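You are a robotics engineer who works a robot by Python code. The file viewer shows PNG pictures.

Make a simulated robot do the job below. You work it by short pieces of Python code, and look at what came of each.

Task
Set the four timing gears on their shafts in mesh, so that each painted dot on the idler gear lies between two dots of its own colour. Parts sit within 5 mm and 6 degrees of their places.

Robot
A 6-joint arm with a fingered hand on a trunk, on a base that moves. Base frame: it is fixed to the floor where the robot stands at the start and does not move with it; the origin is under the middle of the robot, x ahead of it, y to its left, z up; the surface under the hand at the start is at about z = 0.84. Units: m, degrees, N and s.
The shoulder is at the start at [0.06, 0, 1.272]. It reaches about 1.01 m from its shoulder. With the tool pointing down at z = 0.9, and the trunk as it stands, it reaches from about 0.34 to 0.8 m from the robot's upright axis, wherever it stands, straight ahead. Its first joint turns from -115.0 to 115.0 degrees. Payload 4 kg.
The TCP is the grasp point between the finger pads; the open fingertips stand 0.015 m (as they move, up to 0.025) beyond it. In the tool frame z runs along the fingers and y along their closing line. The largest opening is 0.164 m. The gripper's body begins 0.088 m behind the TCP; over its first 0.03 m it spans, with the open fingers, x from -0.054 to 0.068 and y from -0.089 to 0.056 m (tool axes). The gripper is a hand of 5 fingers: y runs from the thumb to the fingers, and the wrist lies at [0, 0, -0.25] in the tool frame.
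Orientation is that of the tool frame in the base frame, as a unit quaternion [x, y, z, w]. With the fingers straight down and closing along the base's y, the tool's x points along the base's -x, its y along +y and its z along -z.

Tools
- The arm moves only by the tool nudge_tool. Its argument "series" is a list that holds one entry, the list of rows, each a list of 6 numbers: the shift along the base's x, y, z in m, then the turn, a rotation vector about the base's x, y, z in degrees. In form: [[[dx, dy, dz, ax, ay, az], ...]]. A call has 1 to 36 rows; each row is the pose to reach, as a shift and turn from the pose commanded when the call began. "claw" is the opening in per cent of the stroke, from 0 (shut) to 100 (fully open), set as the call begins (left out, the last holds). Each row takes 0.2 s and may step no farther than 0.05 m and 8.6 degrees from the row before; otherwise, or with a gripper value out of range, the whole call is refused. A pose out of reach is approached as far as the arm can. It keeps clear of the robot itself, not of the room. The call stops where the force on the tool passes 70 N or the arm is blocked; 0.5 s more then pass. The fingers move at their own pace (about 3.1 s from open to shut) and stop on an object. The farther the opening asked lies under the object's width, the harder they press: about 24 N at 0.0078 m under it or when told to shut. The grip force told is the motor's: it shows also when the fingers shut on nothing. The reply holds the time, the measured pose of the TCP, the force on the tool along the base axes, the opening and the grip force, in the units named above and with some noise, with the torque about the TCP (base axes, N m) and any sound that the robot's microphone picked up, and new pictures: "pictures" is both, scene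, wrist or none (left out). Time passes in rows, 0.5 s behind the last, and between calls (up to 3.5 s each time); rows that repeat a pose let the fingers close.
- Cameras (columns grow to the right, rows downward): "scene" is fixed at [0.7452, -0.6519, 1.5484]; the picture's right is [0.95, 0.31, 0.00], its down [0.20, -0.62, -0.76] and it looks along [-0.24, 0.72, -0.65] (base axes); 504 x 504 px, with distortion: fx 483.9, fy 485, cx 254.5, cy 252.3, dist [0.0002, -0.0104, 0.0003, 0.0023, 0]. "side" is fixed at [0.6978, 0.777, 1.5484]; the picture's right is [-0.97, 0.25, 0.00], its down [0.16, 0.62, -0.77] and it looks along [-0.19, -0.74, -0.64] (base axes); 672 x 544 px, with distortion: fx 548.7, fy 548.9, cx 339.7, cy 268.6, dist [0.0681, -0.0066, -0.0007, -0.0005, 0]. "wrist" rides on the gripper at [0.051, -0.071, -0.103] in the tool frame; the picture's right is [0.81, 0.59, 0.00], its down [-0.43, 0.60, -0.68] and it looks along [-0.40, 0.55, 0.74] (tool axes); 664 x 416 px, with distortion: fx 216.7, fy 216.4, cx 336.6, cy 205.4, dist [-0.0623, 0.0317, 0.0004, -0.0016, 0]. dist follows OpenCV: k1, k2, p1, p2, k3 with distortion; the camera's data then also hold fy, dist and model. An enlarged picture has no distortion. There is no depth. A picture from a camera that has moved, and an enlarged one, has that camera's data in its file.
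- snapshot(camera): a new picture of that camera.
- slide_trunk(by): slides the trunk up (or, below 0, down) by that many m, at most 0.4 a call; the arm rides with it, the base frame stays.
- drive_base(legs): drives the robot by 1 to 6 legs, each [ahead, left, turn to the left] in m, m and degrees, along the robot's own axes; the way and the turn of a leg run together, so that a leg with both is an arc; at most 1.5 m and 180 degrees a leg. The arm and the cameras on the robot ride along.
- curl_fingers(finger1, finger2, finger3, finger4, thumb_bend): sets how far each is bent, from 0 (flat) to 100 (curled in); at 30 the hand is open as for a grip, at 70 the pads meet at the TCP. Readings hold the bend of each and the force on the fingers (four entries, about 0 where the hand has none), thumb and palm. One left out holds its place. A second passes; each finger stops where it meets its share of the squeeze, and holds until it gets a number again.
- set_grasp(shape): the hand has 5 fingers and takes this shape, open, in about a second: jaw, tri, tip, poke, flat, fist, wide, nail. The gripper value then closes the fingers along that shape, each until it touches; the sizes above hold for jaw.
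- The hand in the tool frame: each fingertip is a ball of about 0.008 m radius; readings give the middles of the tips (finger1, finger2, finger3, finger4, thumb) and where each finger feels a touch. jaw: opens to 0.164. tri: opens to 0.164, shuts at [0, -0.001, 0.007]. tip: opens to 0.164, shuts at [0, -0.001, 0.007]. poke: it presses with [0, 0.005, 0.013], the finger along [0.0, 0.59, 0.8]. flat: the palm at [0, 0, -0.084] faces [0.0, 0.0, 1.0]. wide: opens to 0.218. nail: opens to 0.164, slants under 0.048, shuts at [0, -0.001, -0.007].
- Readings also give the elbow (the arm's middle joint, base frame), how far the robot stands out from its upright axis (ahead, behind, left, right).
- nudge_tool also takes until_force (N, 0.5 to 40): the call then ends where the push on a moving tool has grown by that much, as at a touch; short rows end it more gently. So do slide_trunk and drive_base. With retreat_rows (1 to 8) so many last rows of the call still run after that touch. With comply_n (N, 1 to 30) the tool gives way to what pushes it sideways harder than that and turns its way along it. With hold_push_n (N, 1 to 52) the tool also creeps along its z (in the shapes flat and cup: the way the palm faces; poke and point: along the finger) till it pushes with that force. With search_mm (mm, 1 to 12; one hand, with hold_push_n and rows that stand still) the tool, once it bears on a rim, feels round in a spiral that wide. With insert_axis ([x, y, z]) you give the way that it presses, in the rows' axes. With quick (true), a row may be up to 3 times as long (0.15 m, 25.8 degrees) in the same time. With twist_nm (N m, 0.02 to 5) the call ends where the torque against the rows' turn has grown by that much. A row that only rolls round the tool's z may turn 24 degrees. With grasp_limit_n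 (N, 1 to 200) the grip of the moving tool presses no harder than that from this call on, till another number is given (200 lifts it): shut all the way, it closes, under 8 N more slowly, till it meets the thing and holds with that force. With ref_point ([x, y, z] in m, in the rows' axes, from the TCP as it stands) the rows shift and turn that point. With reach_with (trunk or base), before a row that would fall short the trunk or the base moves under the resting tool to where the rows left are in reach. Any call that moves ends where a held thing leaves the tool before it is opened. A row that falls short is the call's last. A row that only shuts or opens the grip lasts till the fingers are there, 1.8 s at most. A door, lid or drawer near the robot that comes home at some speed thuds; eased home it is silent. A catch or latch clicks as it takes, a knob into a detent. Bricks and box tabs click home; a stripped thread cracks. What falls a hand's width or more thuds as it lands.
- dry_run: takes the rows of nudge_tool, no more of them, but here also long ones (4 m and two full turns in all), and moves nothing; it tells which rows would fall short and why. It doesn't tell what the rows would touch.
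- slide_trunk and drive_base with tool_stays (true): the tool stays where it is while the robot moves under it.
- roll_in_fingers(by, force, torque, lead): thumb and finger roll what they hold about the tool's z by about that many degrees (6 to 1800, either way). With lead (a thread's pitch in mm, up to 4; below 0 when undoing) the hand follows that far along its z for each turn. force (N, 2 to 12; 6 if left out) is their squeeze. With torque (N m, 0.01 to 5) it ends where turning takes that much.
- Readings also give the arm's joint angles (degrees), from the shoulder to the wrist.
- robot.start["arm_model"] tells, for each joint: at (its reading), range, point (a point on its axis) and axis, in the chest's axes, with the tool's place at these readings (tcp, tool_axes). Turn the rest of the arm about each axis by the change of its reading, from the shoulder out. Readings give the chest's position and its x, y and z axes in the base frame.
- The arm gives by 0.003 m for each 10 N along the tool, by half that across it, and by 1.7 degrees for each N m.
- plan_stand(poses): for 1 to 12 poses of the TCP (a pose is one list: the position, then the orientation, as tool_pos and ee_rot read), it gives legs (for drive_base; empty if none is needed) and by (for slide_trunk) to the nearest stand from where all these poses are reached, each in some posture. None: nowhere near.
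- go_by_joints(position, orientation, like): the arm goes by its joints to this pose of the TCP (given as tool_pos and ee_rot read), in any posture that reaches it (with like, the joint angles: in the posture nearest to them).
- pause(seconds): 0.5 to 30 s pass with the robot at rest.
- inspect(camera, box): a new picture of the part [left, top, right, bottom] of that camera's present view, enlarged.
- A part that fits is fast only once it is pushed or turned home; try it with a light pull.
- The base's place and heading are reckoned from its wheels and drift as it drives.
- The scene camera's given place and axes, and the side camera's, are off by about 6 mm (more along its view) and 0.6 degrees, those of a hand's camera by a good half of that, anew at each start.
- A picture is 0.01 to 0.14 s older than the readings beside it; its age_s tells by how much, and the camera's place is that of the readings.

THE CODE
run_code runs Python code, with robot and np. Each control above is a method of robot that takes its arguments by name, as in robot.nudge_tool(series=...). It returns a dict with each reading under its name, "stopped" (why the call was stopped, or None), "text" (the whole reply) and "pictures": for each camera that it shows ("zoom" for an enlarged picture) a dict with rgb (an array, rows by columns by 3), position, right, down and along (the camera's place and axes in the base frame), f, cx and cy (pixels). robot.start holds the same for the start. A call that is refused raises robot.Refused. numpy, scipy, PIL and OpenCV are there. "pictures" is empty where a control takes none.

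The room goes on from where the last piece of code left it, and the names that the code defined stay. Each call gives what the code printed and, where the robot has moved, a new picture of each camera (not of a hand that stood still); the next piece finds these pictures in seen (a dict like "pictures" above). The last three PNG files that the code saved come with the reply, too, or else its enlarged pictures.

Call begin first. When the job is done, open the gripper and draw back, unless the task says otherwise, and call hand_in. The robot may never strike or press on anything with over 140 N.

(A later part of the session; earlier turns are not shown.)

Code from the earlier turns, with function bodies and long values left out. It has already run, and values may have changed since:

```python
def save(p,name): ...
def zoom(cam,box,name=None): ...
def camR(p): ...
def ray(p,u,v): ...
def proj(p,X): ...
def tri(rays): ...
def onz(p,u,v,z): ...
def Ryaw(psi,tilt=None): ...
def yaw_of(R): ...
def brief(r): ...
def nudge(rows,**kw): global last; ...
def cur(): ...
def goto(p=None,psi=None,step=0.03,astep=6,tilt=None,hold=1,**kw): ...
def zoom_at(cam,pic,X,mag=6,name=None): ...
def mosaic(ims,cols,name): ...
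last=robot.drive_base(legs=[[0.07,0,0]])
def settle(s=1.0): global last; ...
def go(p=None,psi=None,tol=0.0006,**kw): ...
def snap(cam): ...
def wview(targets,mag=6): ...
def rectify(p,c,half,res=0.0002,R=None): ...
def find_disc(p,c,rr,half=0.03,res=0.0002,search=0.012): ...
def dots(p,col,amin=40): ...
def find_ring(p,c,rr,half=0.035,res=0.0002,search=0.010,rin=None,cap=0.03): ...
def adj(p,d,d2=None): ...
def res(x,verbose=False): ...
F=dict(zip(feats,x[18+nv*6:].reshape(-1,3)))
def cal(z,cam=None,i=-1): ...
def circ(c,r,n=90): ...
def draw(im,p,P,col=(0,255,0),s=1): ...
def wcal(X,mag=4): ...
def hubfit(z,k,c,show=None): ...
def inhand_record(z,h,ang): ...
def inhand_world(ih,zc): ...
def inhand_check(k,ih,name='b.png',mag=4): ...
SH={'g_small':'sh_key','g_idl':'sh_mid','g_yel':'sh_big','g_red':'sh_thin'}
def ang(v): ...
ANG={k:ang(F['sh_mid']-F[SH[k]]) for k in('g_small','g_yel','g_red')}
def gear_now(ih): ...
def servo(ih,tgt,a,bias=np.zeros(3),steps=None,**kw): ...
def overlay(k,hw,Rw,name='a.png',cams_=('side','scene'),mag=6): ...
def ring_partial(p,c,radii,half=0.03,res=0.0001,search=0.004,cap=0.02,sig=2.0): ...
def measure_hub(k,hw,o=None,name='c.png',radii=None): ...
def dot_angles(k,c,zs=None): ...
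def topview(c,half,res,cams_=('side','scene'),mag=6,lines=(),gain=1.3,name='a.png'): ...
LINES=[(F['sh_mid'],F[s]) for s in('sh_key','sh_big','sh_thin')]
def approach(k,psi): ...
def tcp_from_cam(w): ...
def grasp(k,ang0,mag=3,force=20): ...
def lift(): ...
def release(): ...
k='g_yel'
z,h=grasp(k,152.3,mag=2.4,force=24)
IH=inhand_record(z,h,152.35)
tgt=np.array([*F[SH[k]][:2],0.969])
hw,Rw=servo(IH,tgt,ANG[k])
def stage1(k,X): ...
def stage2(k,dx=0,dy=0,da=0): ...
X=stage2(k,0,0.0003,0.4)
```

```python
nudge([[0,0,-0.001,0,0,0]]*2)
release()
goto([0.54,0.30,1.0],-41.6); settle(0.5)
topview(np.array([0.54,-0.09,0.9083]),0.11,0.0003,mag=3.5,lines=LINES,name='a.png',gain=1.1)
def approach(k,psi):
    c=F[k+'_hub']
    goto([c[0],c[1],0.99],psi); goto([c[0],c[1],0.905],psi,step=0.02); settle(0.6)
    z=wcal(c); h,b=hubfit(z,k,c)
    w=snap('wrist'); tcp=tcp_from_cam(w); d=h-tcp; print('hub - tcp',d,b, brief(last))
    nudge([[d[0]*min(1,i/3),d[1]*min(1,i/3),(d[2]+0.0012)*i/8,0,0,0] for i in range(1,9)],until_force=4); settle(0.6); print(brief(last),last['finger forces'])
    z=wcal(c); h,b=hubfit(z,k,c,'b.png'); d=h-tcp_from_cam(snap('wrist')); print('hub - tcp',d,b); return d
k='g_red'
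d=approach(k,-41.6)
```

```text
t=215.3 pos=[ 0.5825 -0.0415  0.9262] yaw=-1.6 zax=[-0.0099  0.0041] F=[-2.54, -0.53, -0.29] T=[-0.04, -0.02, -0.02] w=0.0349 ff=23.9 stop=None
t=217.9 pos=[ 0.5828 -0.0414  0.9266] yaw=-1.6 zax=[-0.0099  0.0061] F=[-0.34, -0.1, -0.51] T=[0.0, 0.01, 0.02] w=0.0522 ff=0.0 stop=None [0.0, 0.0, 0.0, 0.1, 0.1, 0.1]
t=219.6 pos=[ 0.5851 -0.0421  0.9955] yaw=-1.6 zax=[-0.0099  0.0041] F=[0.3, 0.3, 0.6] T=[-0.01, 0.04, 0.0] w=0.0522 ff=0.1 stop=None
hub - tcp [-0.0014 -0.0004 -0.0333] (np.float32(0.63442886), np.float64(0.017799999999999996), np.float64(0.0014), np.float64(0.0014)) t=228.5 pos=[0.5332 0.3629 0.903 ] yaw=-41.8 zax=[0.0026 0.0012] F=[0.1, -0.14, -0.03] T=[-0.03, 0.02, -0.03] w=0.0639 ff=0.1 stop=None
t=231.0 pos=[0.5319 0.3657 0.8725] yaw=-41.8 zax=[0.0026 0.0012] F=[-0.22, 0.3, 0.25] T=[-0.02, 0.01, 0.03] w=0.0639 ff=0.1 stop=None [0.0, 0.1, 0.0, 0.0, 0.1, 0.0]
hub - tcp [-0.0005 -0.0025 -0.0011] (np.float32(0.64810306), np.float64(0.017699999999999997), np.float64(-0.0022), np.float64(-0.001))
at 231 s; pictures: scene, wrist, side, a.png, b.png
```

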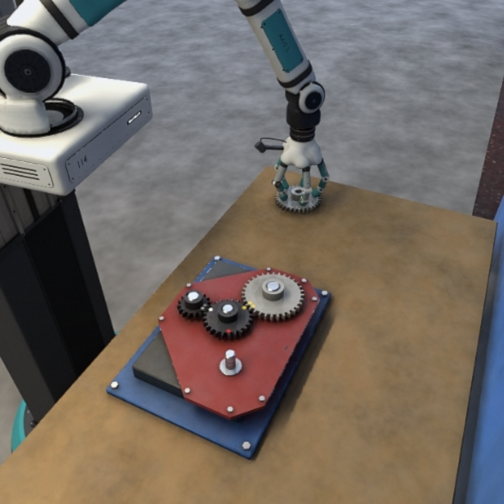

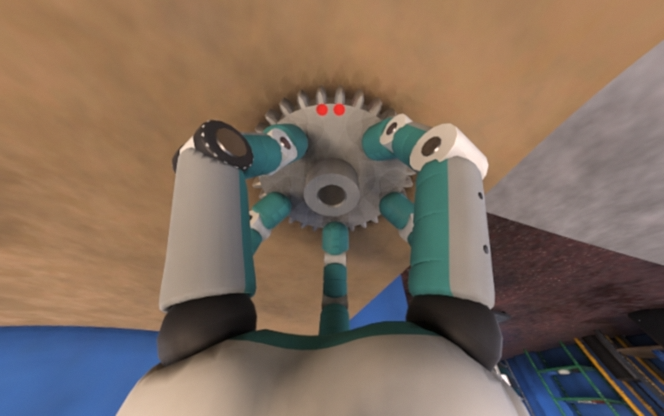

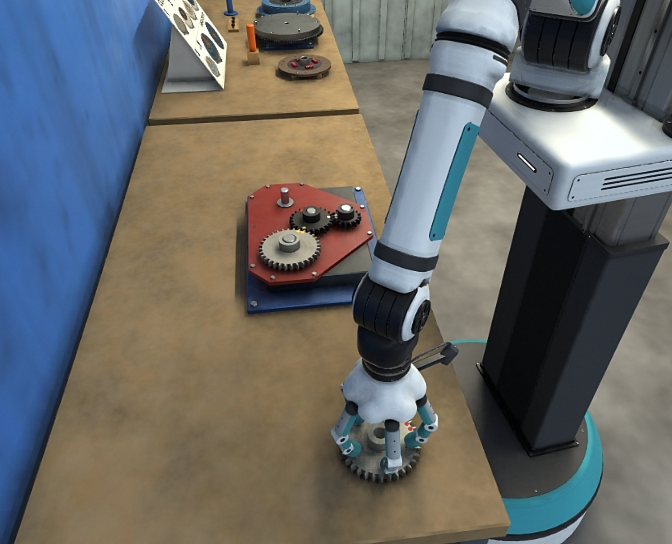

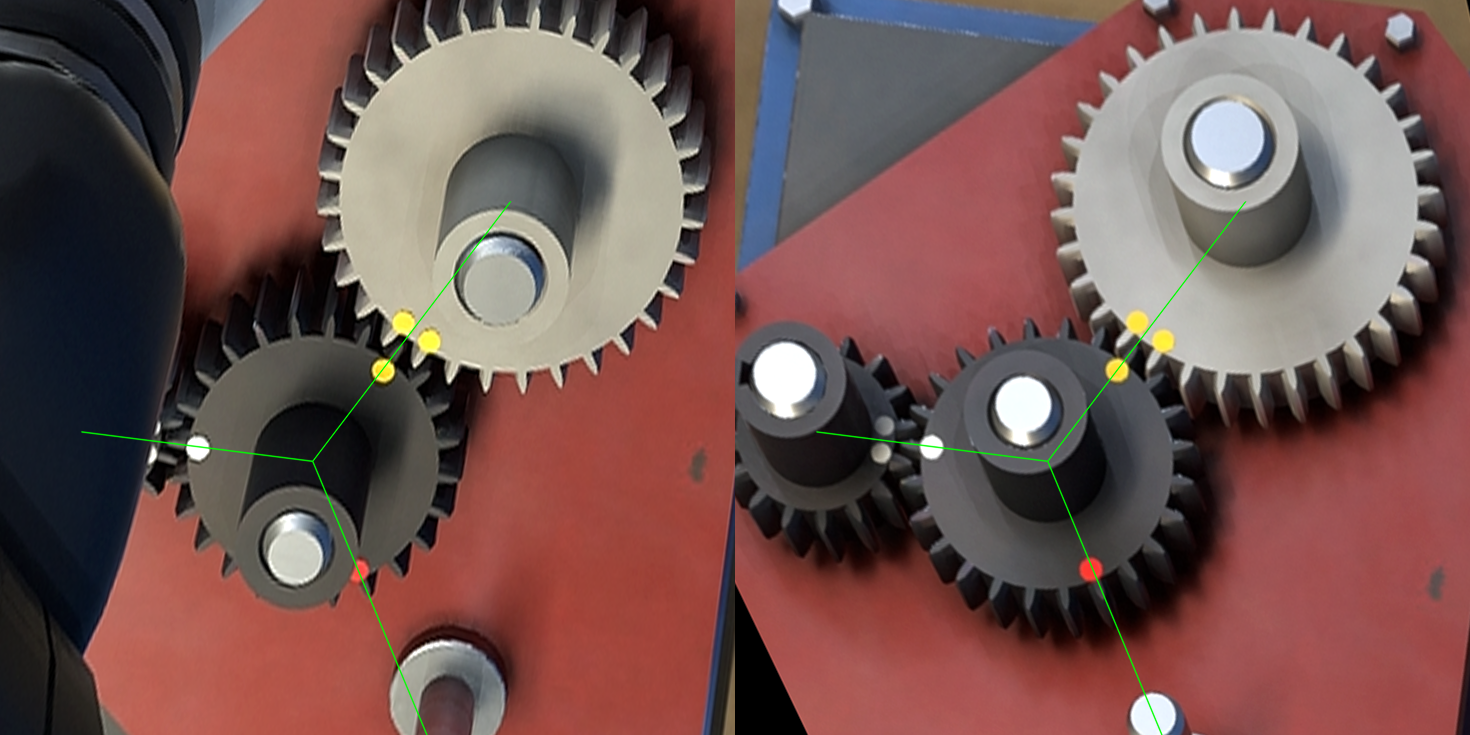

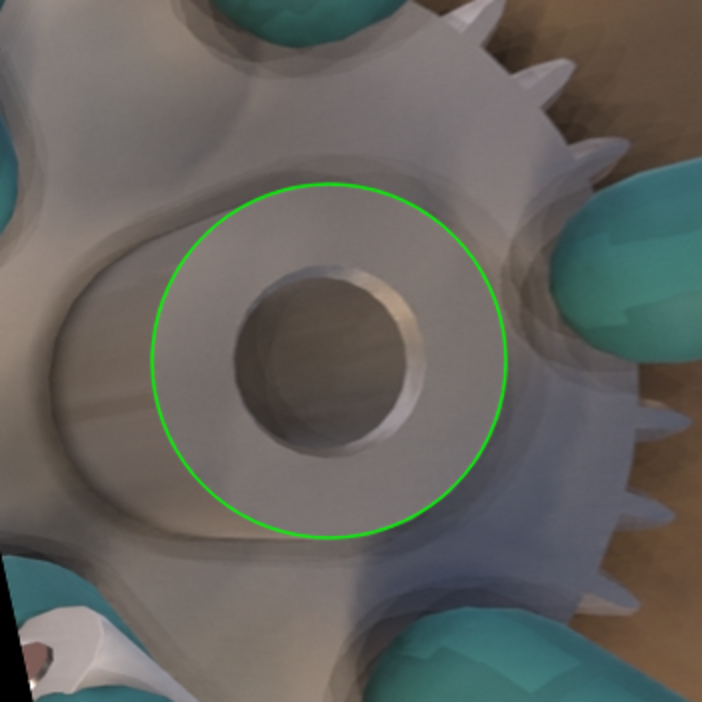

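```python
nudge([[-0.0002,-0.0022,-0.0008,0,0,0]]*2); settle(0.5); print(brief(last),last['finger forces'])
z,h=grasp(k,192.7,mag=2.2,force=24); save(z,'a.png')
X=measure_hub(k,F[k+'_hub']); dot_angles(k,np.array([*X[:2],0.8525]))
```

```text
t=232.1 pos=[0.5316 0.363  0.8712] yaw=-41.8 zax=[0.0026 0.0012] F=[0.09, 0.31, -0.19] T=[0.01, 0.01, 0.01] w=0.0639 ff=0.0 stop=None [0.1, 0.0, 0.0, 0.0, 0.0, 0.0]
t=235.1 pos=[0.5309 0.3636 0.8695] yaw=-41.8 zax=[0.0033 0.003 ] F=[-0.87, 1.02, 0.09] T=[0.05, 0.05, 0.05] w=0.0309 ff=17.3 stop=None [16.8, 15.8, 14.7, 13.9, 14.9, 0.0]
hub [0.5332 0.3635 0.8703] (np.float32(0.46954098), np.float64(0.017799999999999996), np.float64(0.0014), np.float64(-0.0004)) hub - tcp [ 0.001  -0.0005 -0.0005]
side r [(np.float64(-161.8), np.float64(48.9)), (np.float64(-173.0), np.float64(48.8))] mean -167.37
scene r [(np.float64(-161.8), np.float64(48.9)), (np.float64(-173.0), np.float64(48.8))] mean -167.37
side [0.1 0.  0. ] 0.36
scene [ 0.2 -0.1  0. ] 0.32
hub [0.532  0.3639 0.8703] res mm [0.0465 0.0465] vs shaft mm [-29.354  572.5188 -57.6045]
side r [(np.float64(-161.2), np.float64(48.9))] mean -161.18
scene r [(np.float64(-172.8), np.float64(48.9)), (np.float64(-161.5), np.float64(49.0))] mean -167.16
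at 235 s; pictures: scene, wrist, side, a.png, c.png
```

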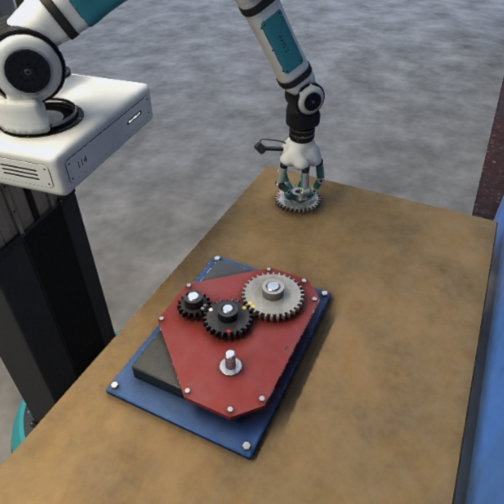

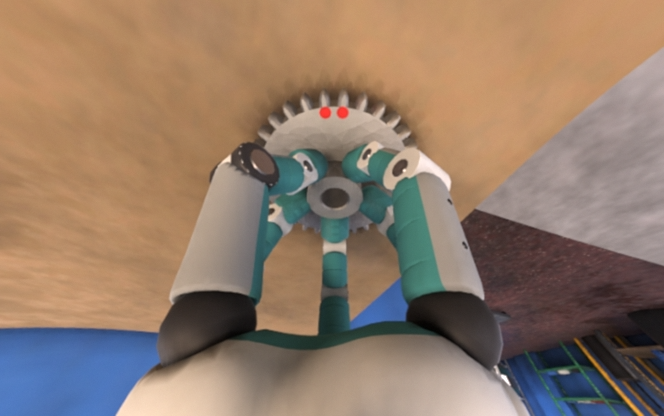

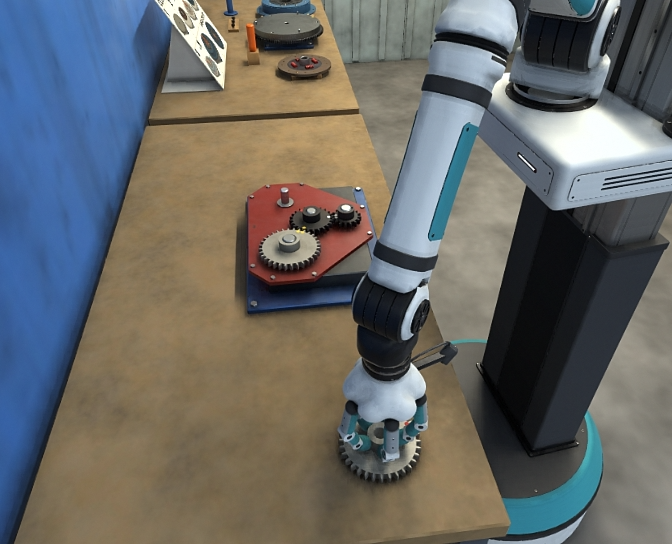

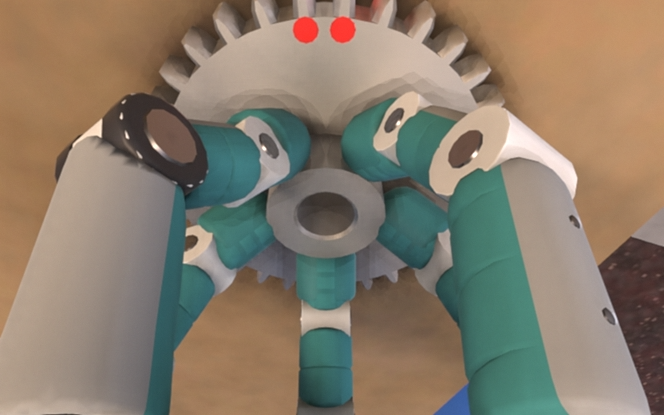

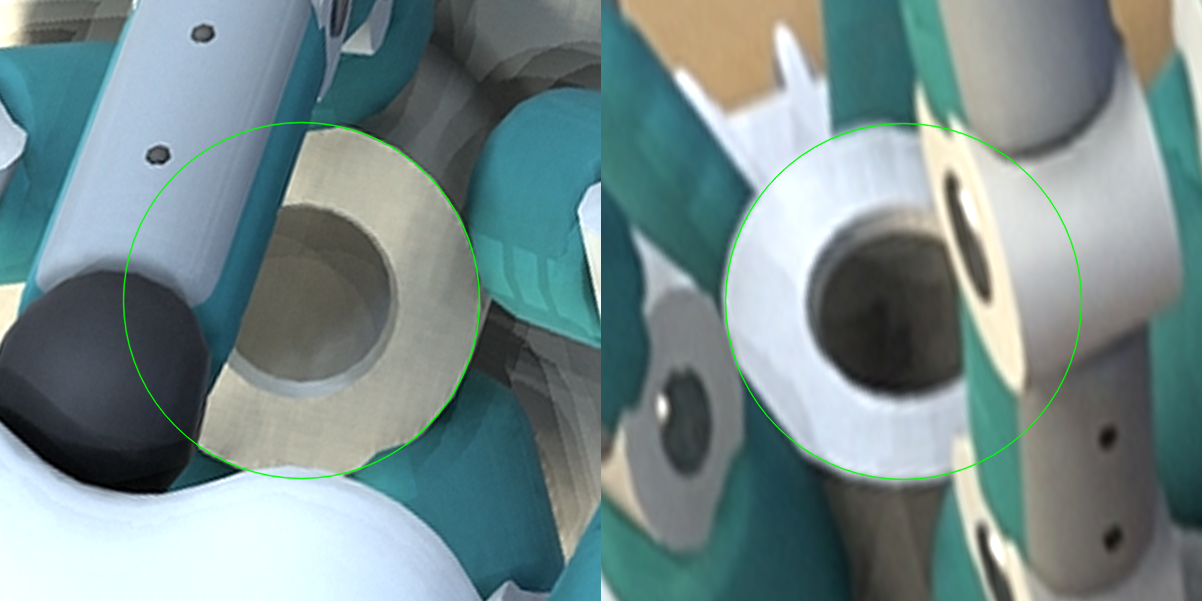

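```python
IH=inhand_record(z,h,192.7)
nudge([[0,0,0.003*i,0,0,0] for i in range(1,6)]); settle(1.0); print(brief(last),last['finger forces'])
inhand_check(k,IH,'a.png',mag=2.2)
settle(3.0); print(brief(last),last['finger forces'])
inhand_check(k,IH,'b.png',mag=2.2);
```

```text
t=237.4 pos=[0.5307 0.363  0.8864] yaw=-41.8 zax=[0.0026 0.0012] F=[-0.08, 0.18, -8.8] T=[-0.02, 0.0, 0.0] w=0.0304 ff=24.2 stop=None [22.3, 21.3, 20.2, 19.8, 21.1, 0.0]
t=240.4 pos=[0.5326 0.3623 0.8858] yaw=-41.8 zax=[0.0026 0.0012] F=[-0.07, -0.13, -8.7] T=[-0.02, 0.02, -0.01] w=0.0305 ff=23.6 stop=None [22.8, 22.3, 20.3, 21.0, 20.4, 0.0]
at 240 s; pictures: scene, wrist, side, a.png, b.png
```

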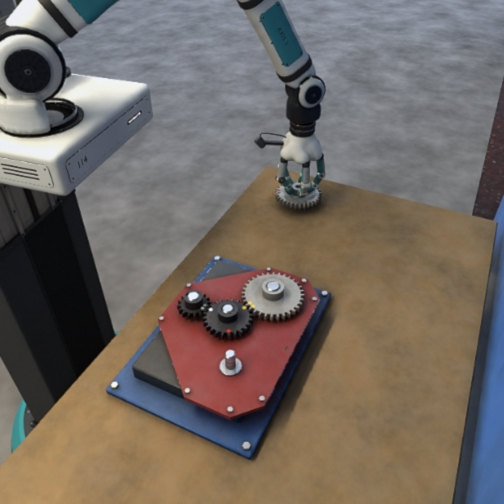

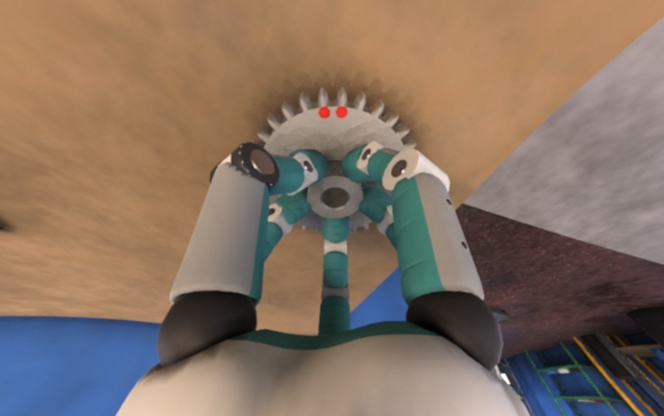

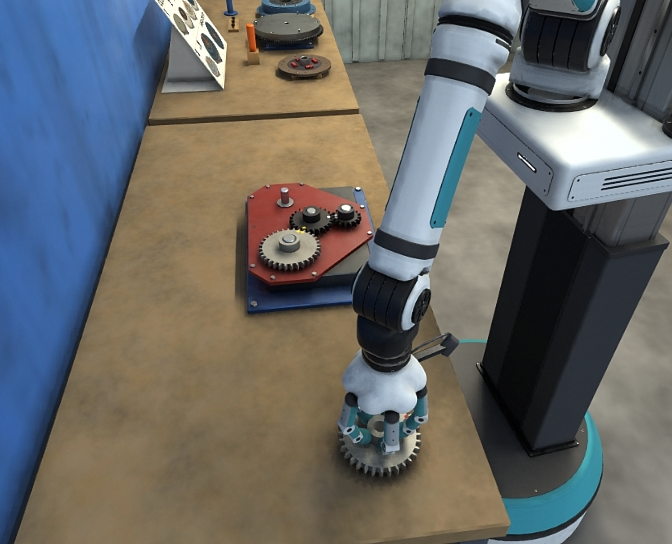

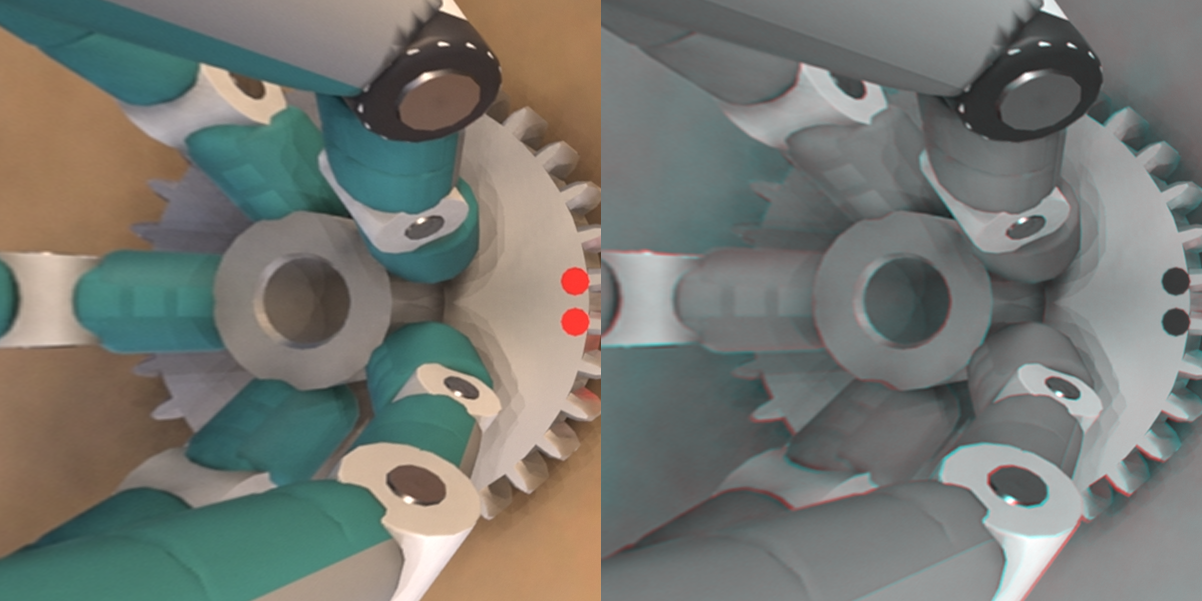

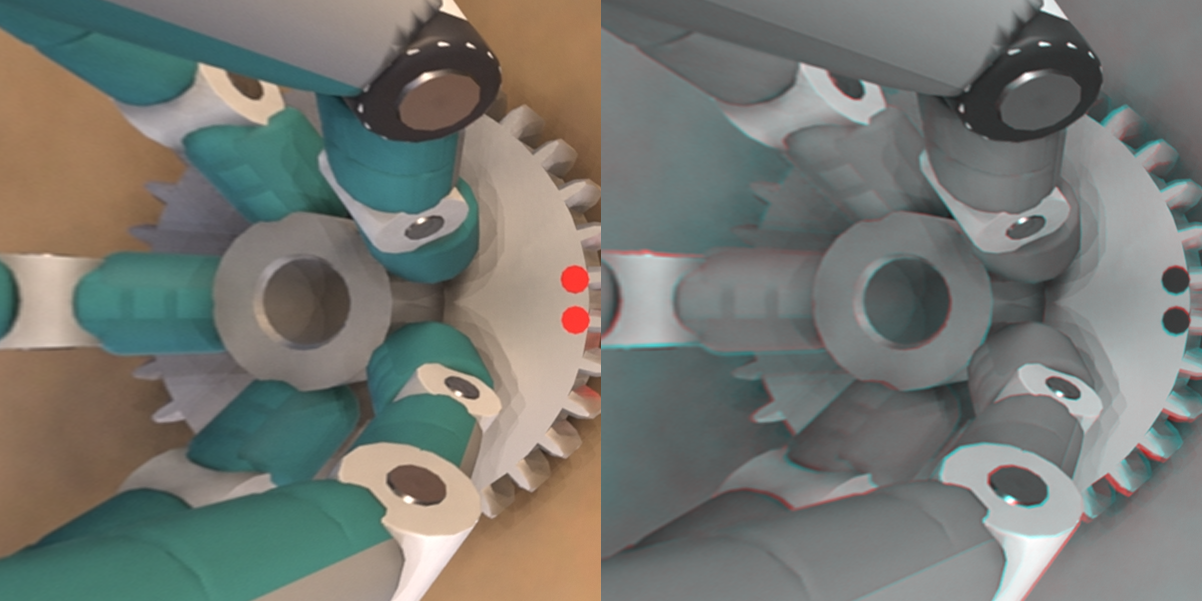

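```python
for i in range(3):
    settle(3.0); print(brief(last),last['finger forces'],[t[2] for t in last['touch']])
    z,hw,Rw=inhand_check(k,IH,'b.png',mag=2.2); print([ (round(u,1),round(v,1)) for u,v,a in dots(z,'r')], z['cx'],z['cy'], [np.round(((u-z['cx'])/z['f'],(v-z['cy'])/z['f']),4) for u,v,a in dots(z,'r')])
z0=IH['z']; print([np.round(((u-z0['cx'])/z0['f'],(v-z0['cy'])/z0['f']),4) for u,v,a in dots(z0,'r')])
X=measure_hub(k,hw); o=overlay(k,X,Rw,mag=4)
```

```text
t=243.4 pos=[0.5326 0.3623 0.8858] yaw=-41.8 zax=[0.0026 0.0012] F=[0.04, -0.1, -8.99] T=[-0.02, 0.01, 0.0] w=0.0305 ff=24.2 stop=None [22.6, 22.1, 20.6, 21.3, 20.3, 0.1] [0.0065, 0.0052, 0.0065, 0.0062, 0.0063]
[(np.float64(306.3), np.float64(26.6)), (np.float64(343.1), np.float64(26.2))] 331.8 227.4 [array([-0.0555, -0.4359]), array([ 0.0245, -0.4368])]
t=246.4 pos=[0.5326 0.3623 0.8858] yaw=-41.8 zax=[0.0026 0.0012] F=[-0.01, -0.1, -8.78] T=[-0.03, 0.02, -0.02] w=0.0305 ff=24.2 stop=None [22.4, 22.6, 20.1, 21.2, 20.8, 0.1] [0.0068, 0.0072, 0.0062, 0.0062, 0.0056]
[(np.float64(306.7), np.float64(26.6)), (np.float64(343.5), np.float64(26.2))] 331.8 227.4 [array([-0.0546, -0.436 ]), array([ 0.0254, -0.4368])]
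t=249.4 pos=[0.5326 0.3623 0.8858] yaw=-41.8 zax=[0.0026 0.0012] F=[0.17, -0.17, -8.92] T=[0.03, 0.01, 0.0] w=0.0305 ff=23.9 stop=None [22.4, 22.8, 20.6, 21.0, 20.8, 0.0] [0.0072, 0.0058, 0.0061, 0.0064, 0.0064]
[(np.float64(306.0), np.float64(26.8)), (np.float64(342.8), np.float64(26.3))] 331.8 227.4 [array([-0.0561, -0.4355]), array([ 0.024 , -0.4366])]
[array([-0.0532, -0.4345]), array([ 0.0271, -0.4346])]
side [ 1.1 -1.7  0. ] 0.34
scene [ 1.7 -2.7  0. ] 0.24
hub [0.5327 0.363  0.8858] res mm [0.2717 0.2717] vs shaft mm [-28.6496 571.6084 -42.1151]
at 249 s; pictures: scene, wrist, side, b.png, c.png, a.png
```

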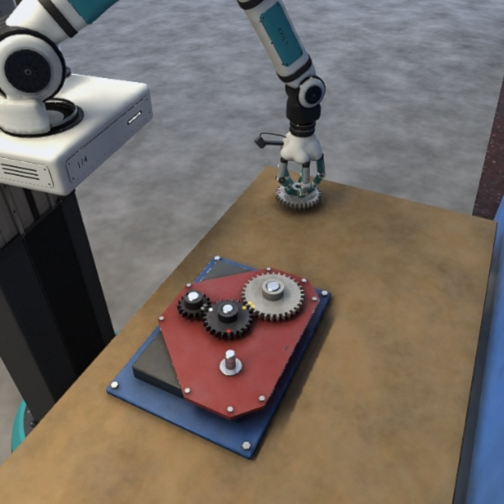

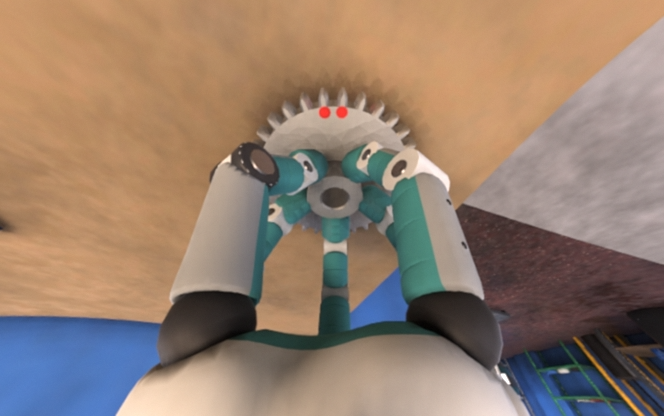

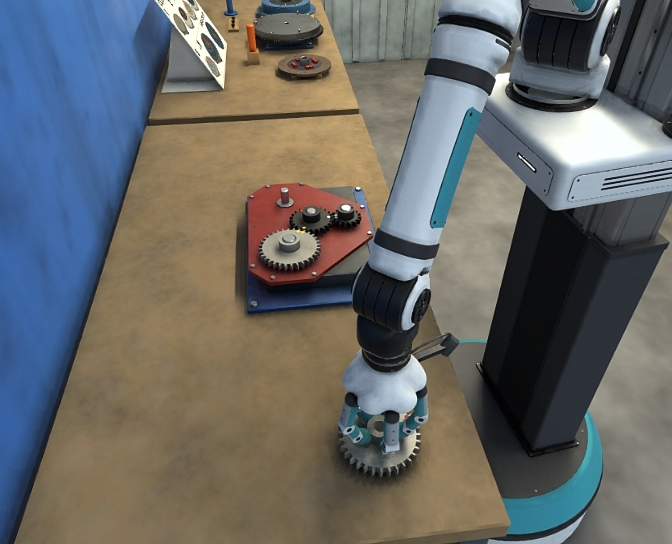

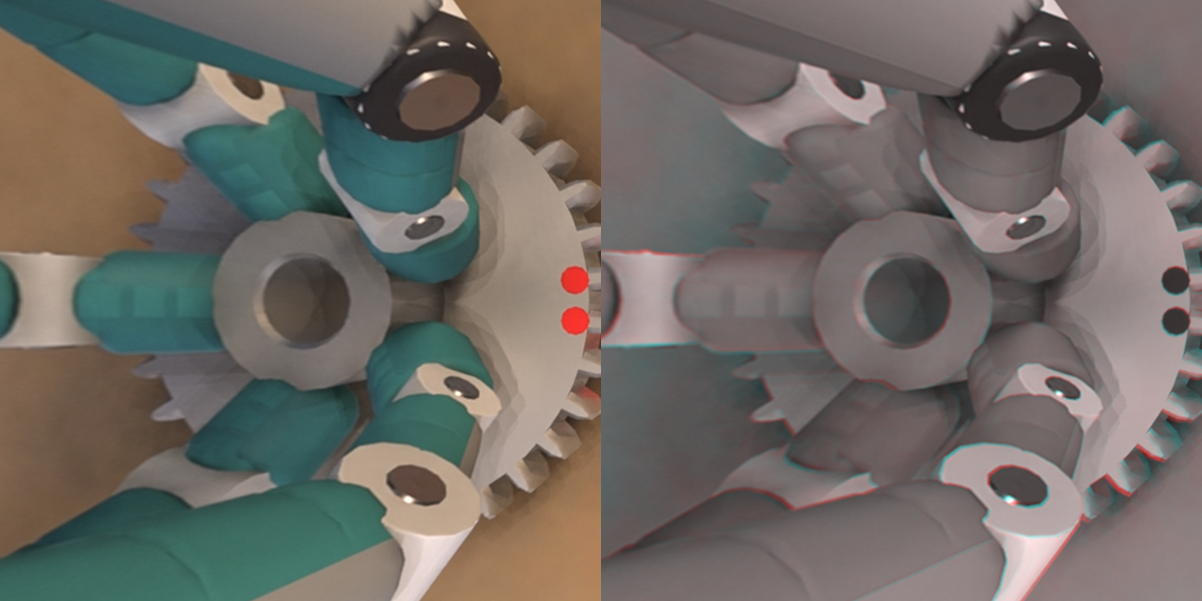

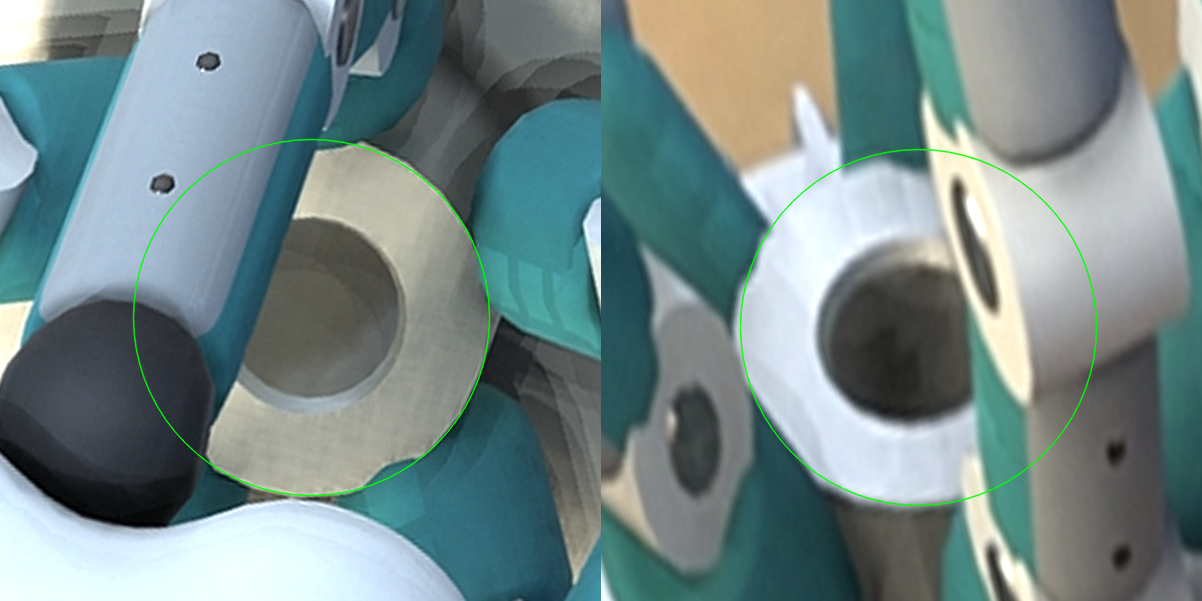

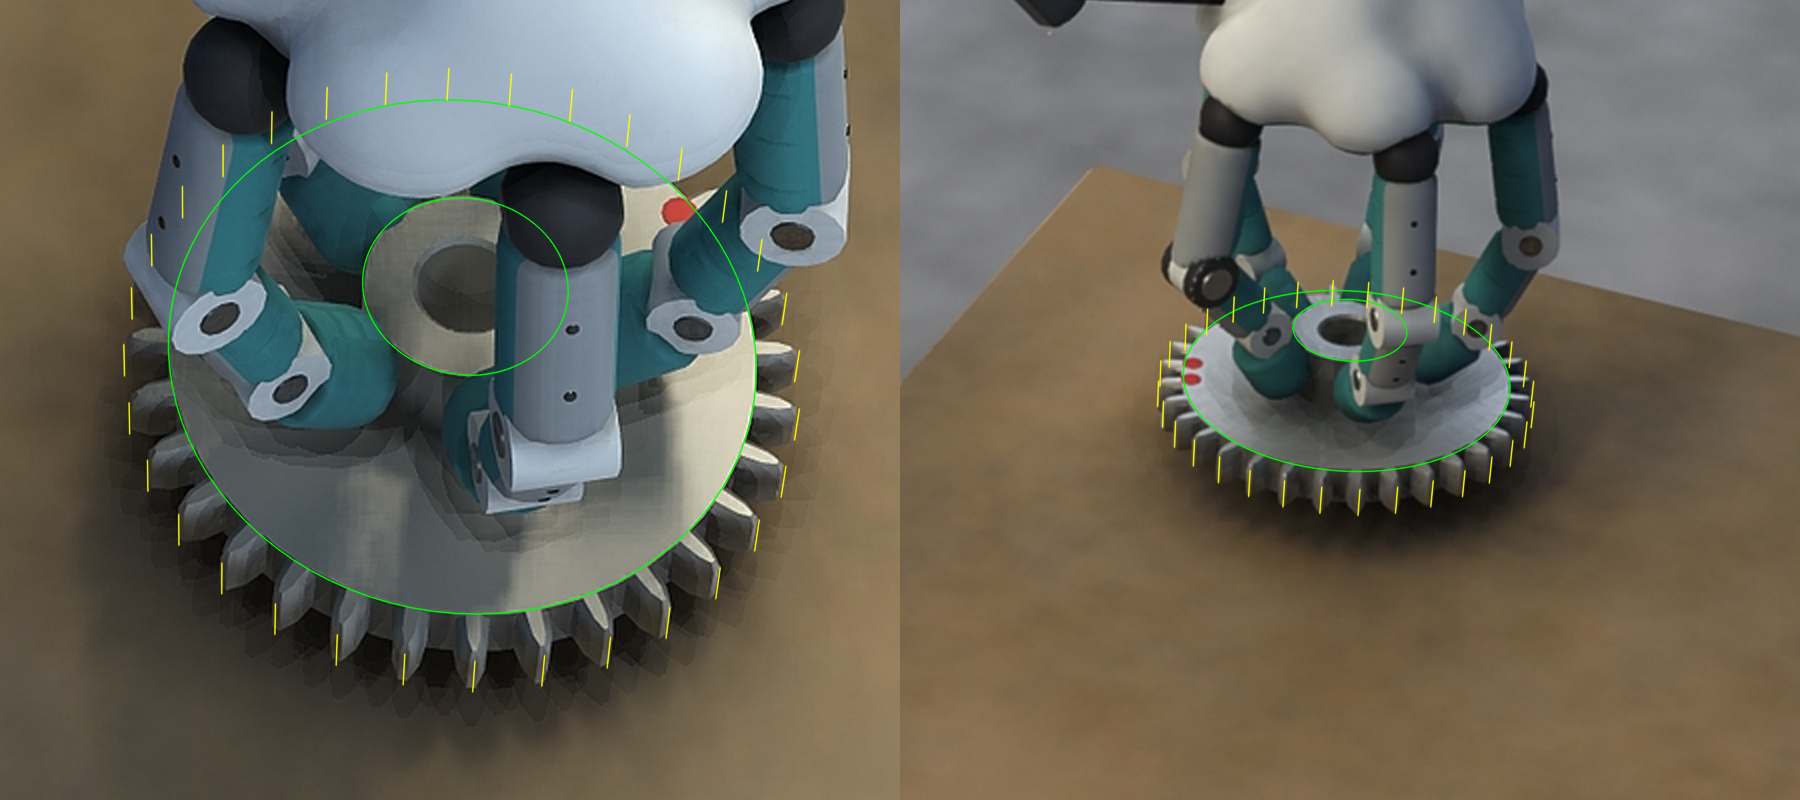

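```python
nudge([[0,0,0.0145*i,0,0,0] for i in range(1,9)]); settle(0.5)
goto([*F[SH[k]][:2],1.0],-41.8+(ANG[k]-192.7),step=0.02,astep=4); settle(0.6); print(brief(last))
tgt=np.array([*F[SH[k]][:2],0.969])
hw,Rw=servo(IH,tgt,ANG[k])
X=measure_hub(k,hw); o=overlay(k,X,Rw,mag=5); inhand_check(k,IH,mag=2.2);
```

```text
t=260.4 pos=[ 0.5607 -0.208   1.0014] yaw=-121.8 zax=[0. 0.] F=[-0.02, -0.01, -8.66] T=[0.02, 0.0, 0.03] w=0.0307 ff=23.8 stop=None
gear err mm [-0.458   1.1662  0.924 ] yaw err -0.03915536627712868 tilt deg [ 0.2377 -0.1945]
side [ 1.  -0.1  0. ] 0.25
scene [ 0.8 -1.3  0. ] 0.36
hub [ 0.5616 -0.2084  0.9695] res mm [0.1177 0.1177] vs shaft mm [ 0.3149  0.2056 41.5544]
at 262 s; pictures: scene, wrist, side, c.png, a.png, b.png
```

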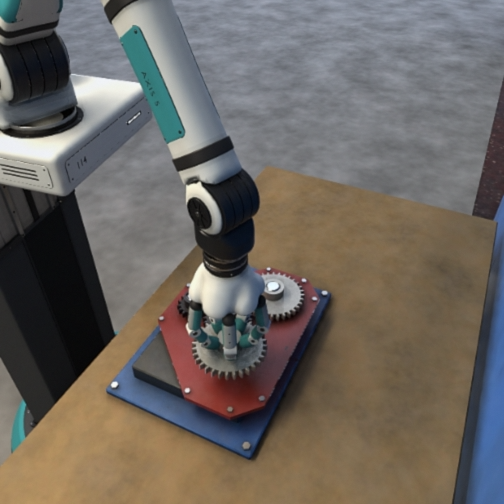

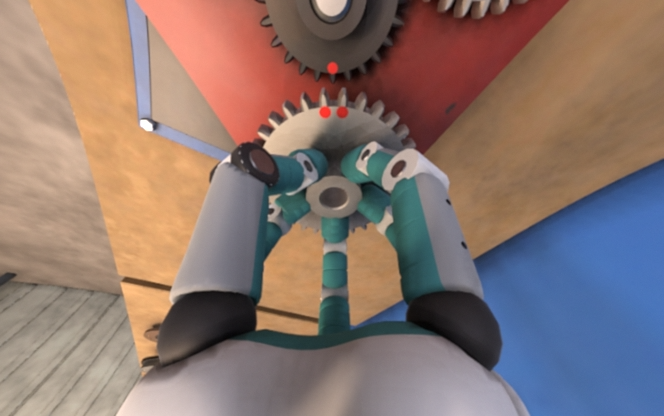

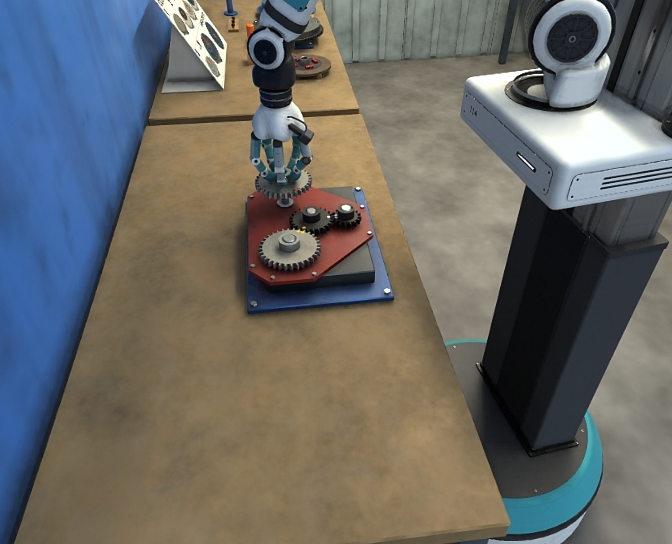

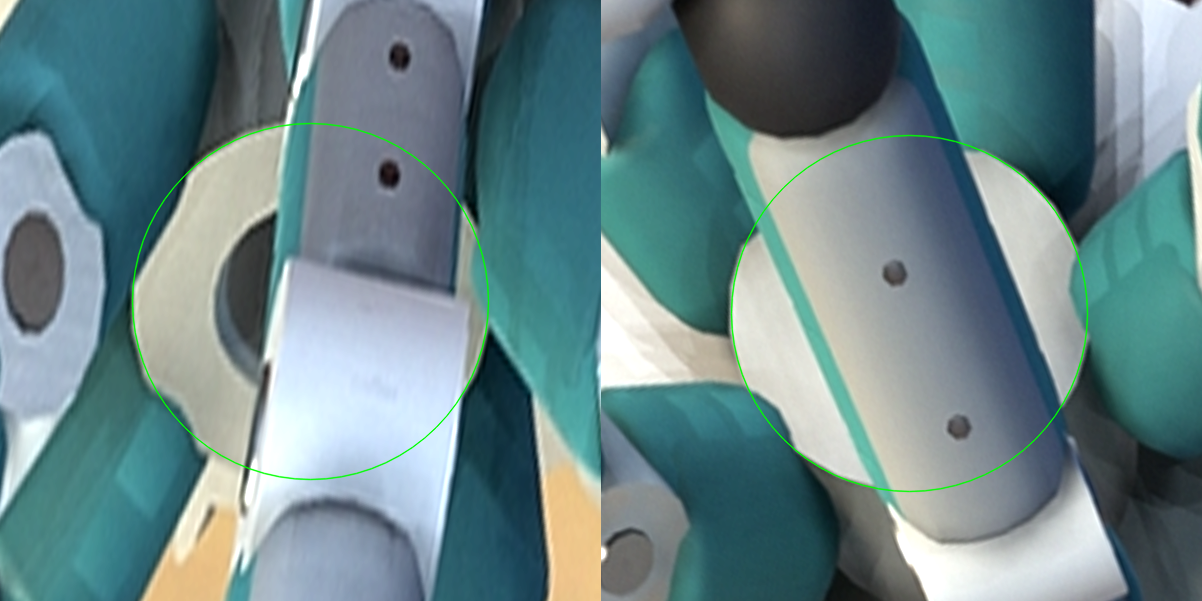

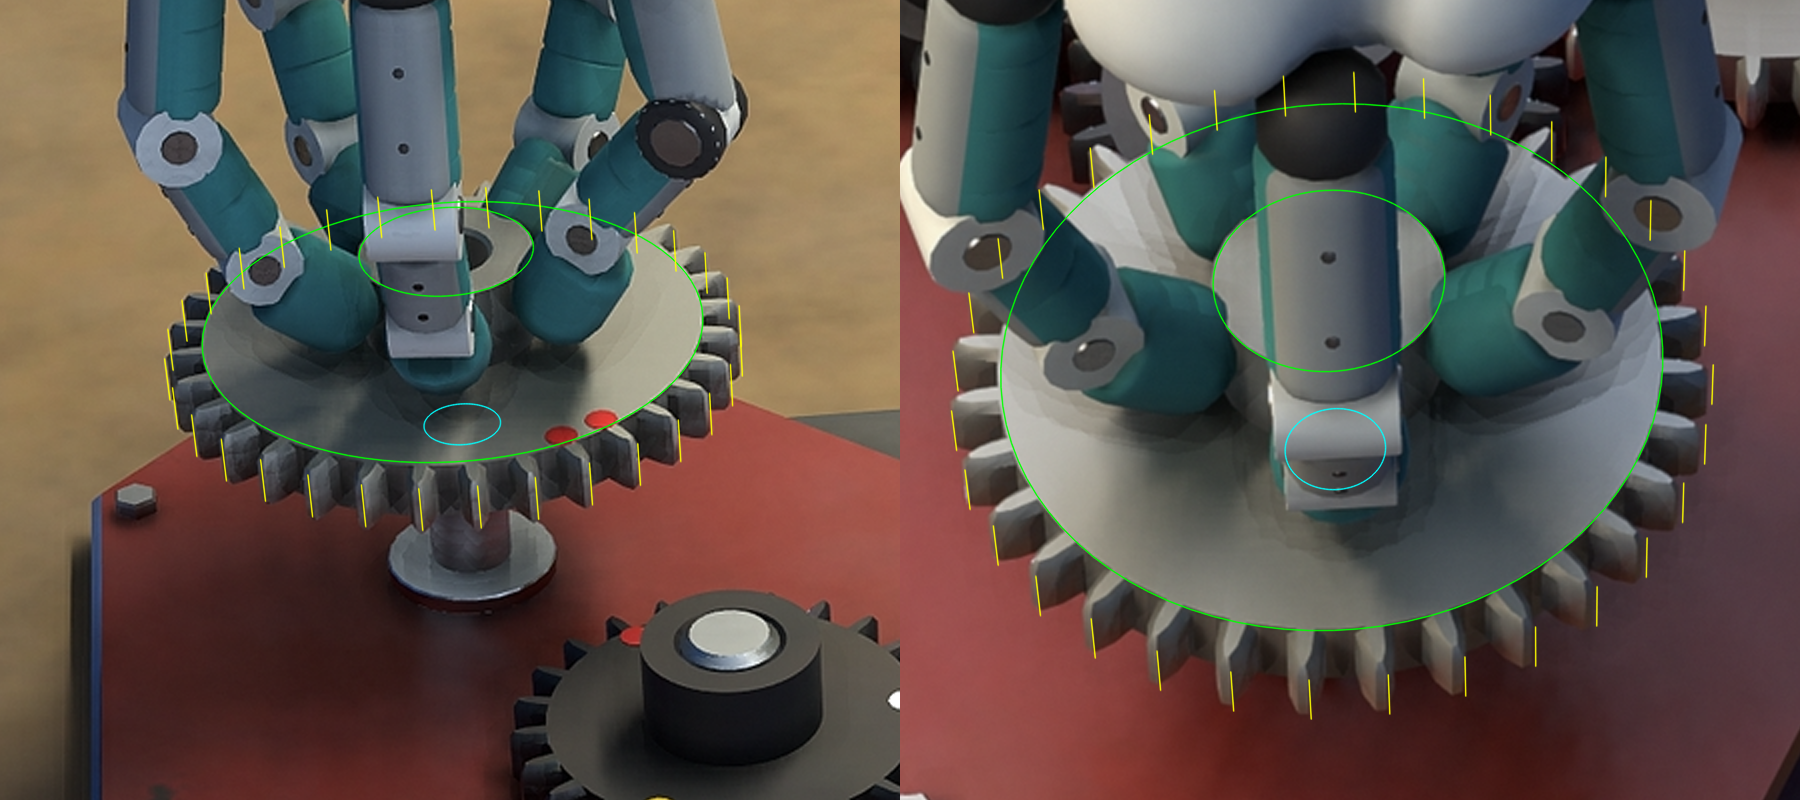

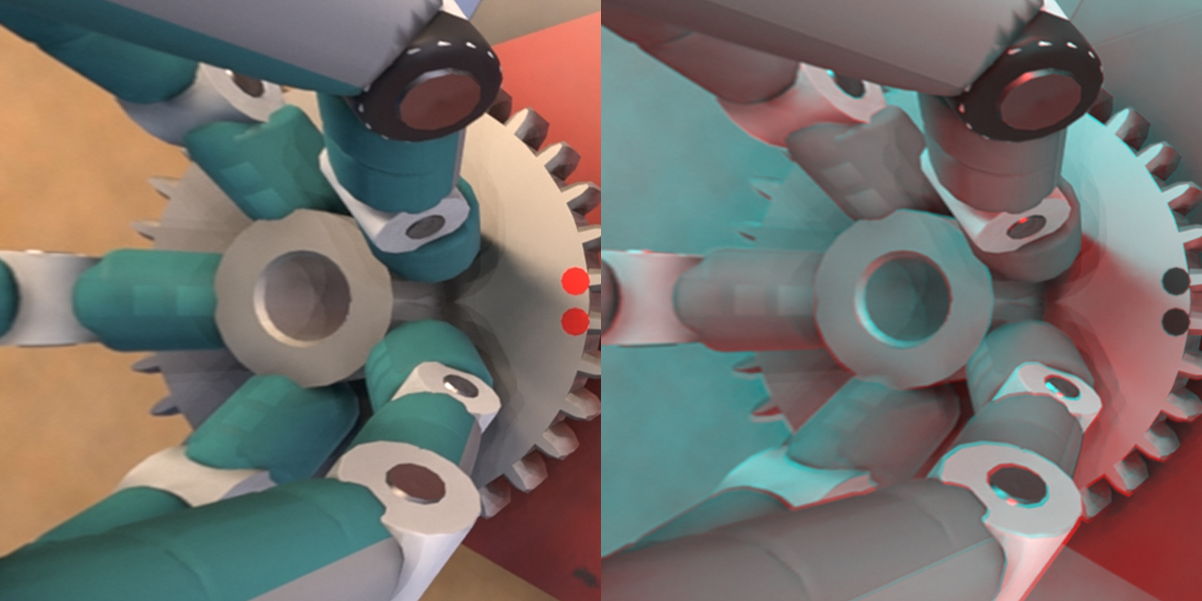

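```python
X=stage1(k,X)
```

```text
side [-0.6 -0.2  0. ] 0.24
scene [-0.7  0.3  0. ] 0.36
hub [ 0.5607 -0.2085  0.9627] res mm [0.0389 0.0389] vs shaft mm [-0.5923  0.1339 34.8089]
t=266.9 pos=[ 0.5609 -0.2081  0.943 ] yaw=-121.8 zax=[ 0.0064 -0.0033] F=[-0.6, 1.0, -8.6] T=[0.04, 0.04, 0.0] w=0.0305 ff=24.1 stop=None
t=267.4 pos=[ 0.5609 -0.2081  0.943 ] yaw=-121.8 zax=[ 0.0099 -0.0014] F=[-0.19, 1.46, -8.4] T=[0.05, 0.01, 0.0] w=0.0305 ff=23.6 stop=None
side [-0.1 -0.6  0. ] 0.26
scene [-0.2  0.   0. ] 0.36
hub [ 0.5617 -0.2088  0.9419] res mm [0.0372 0.0372] vs shaft mm [ 0.3953 -0.1958 13.9769]
yaw 112.61549203588076 112.64826131107705
at 267 s; pictures: scene, wrist, side, c.png, a.png, b.png
```

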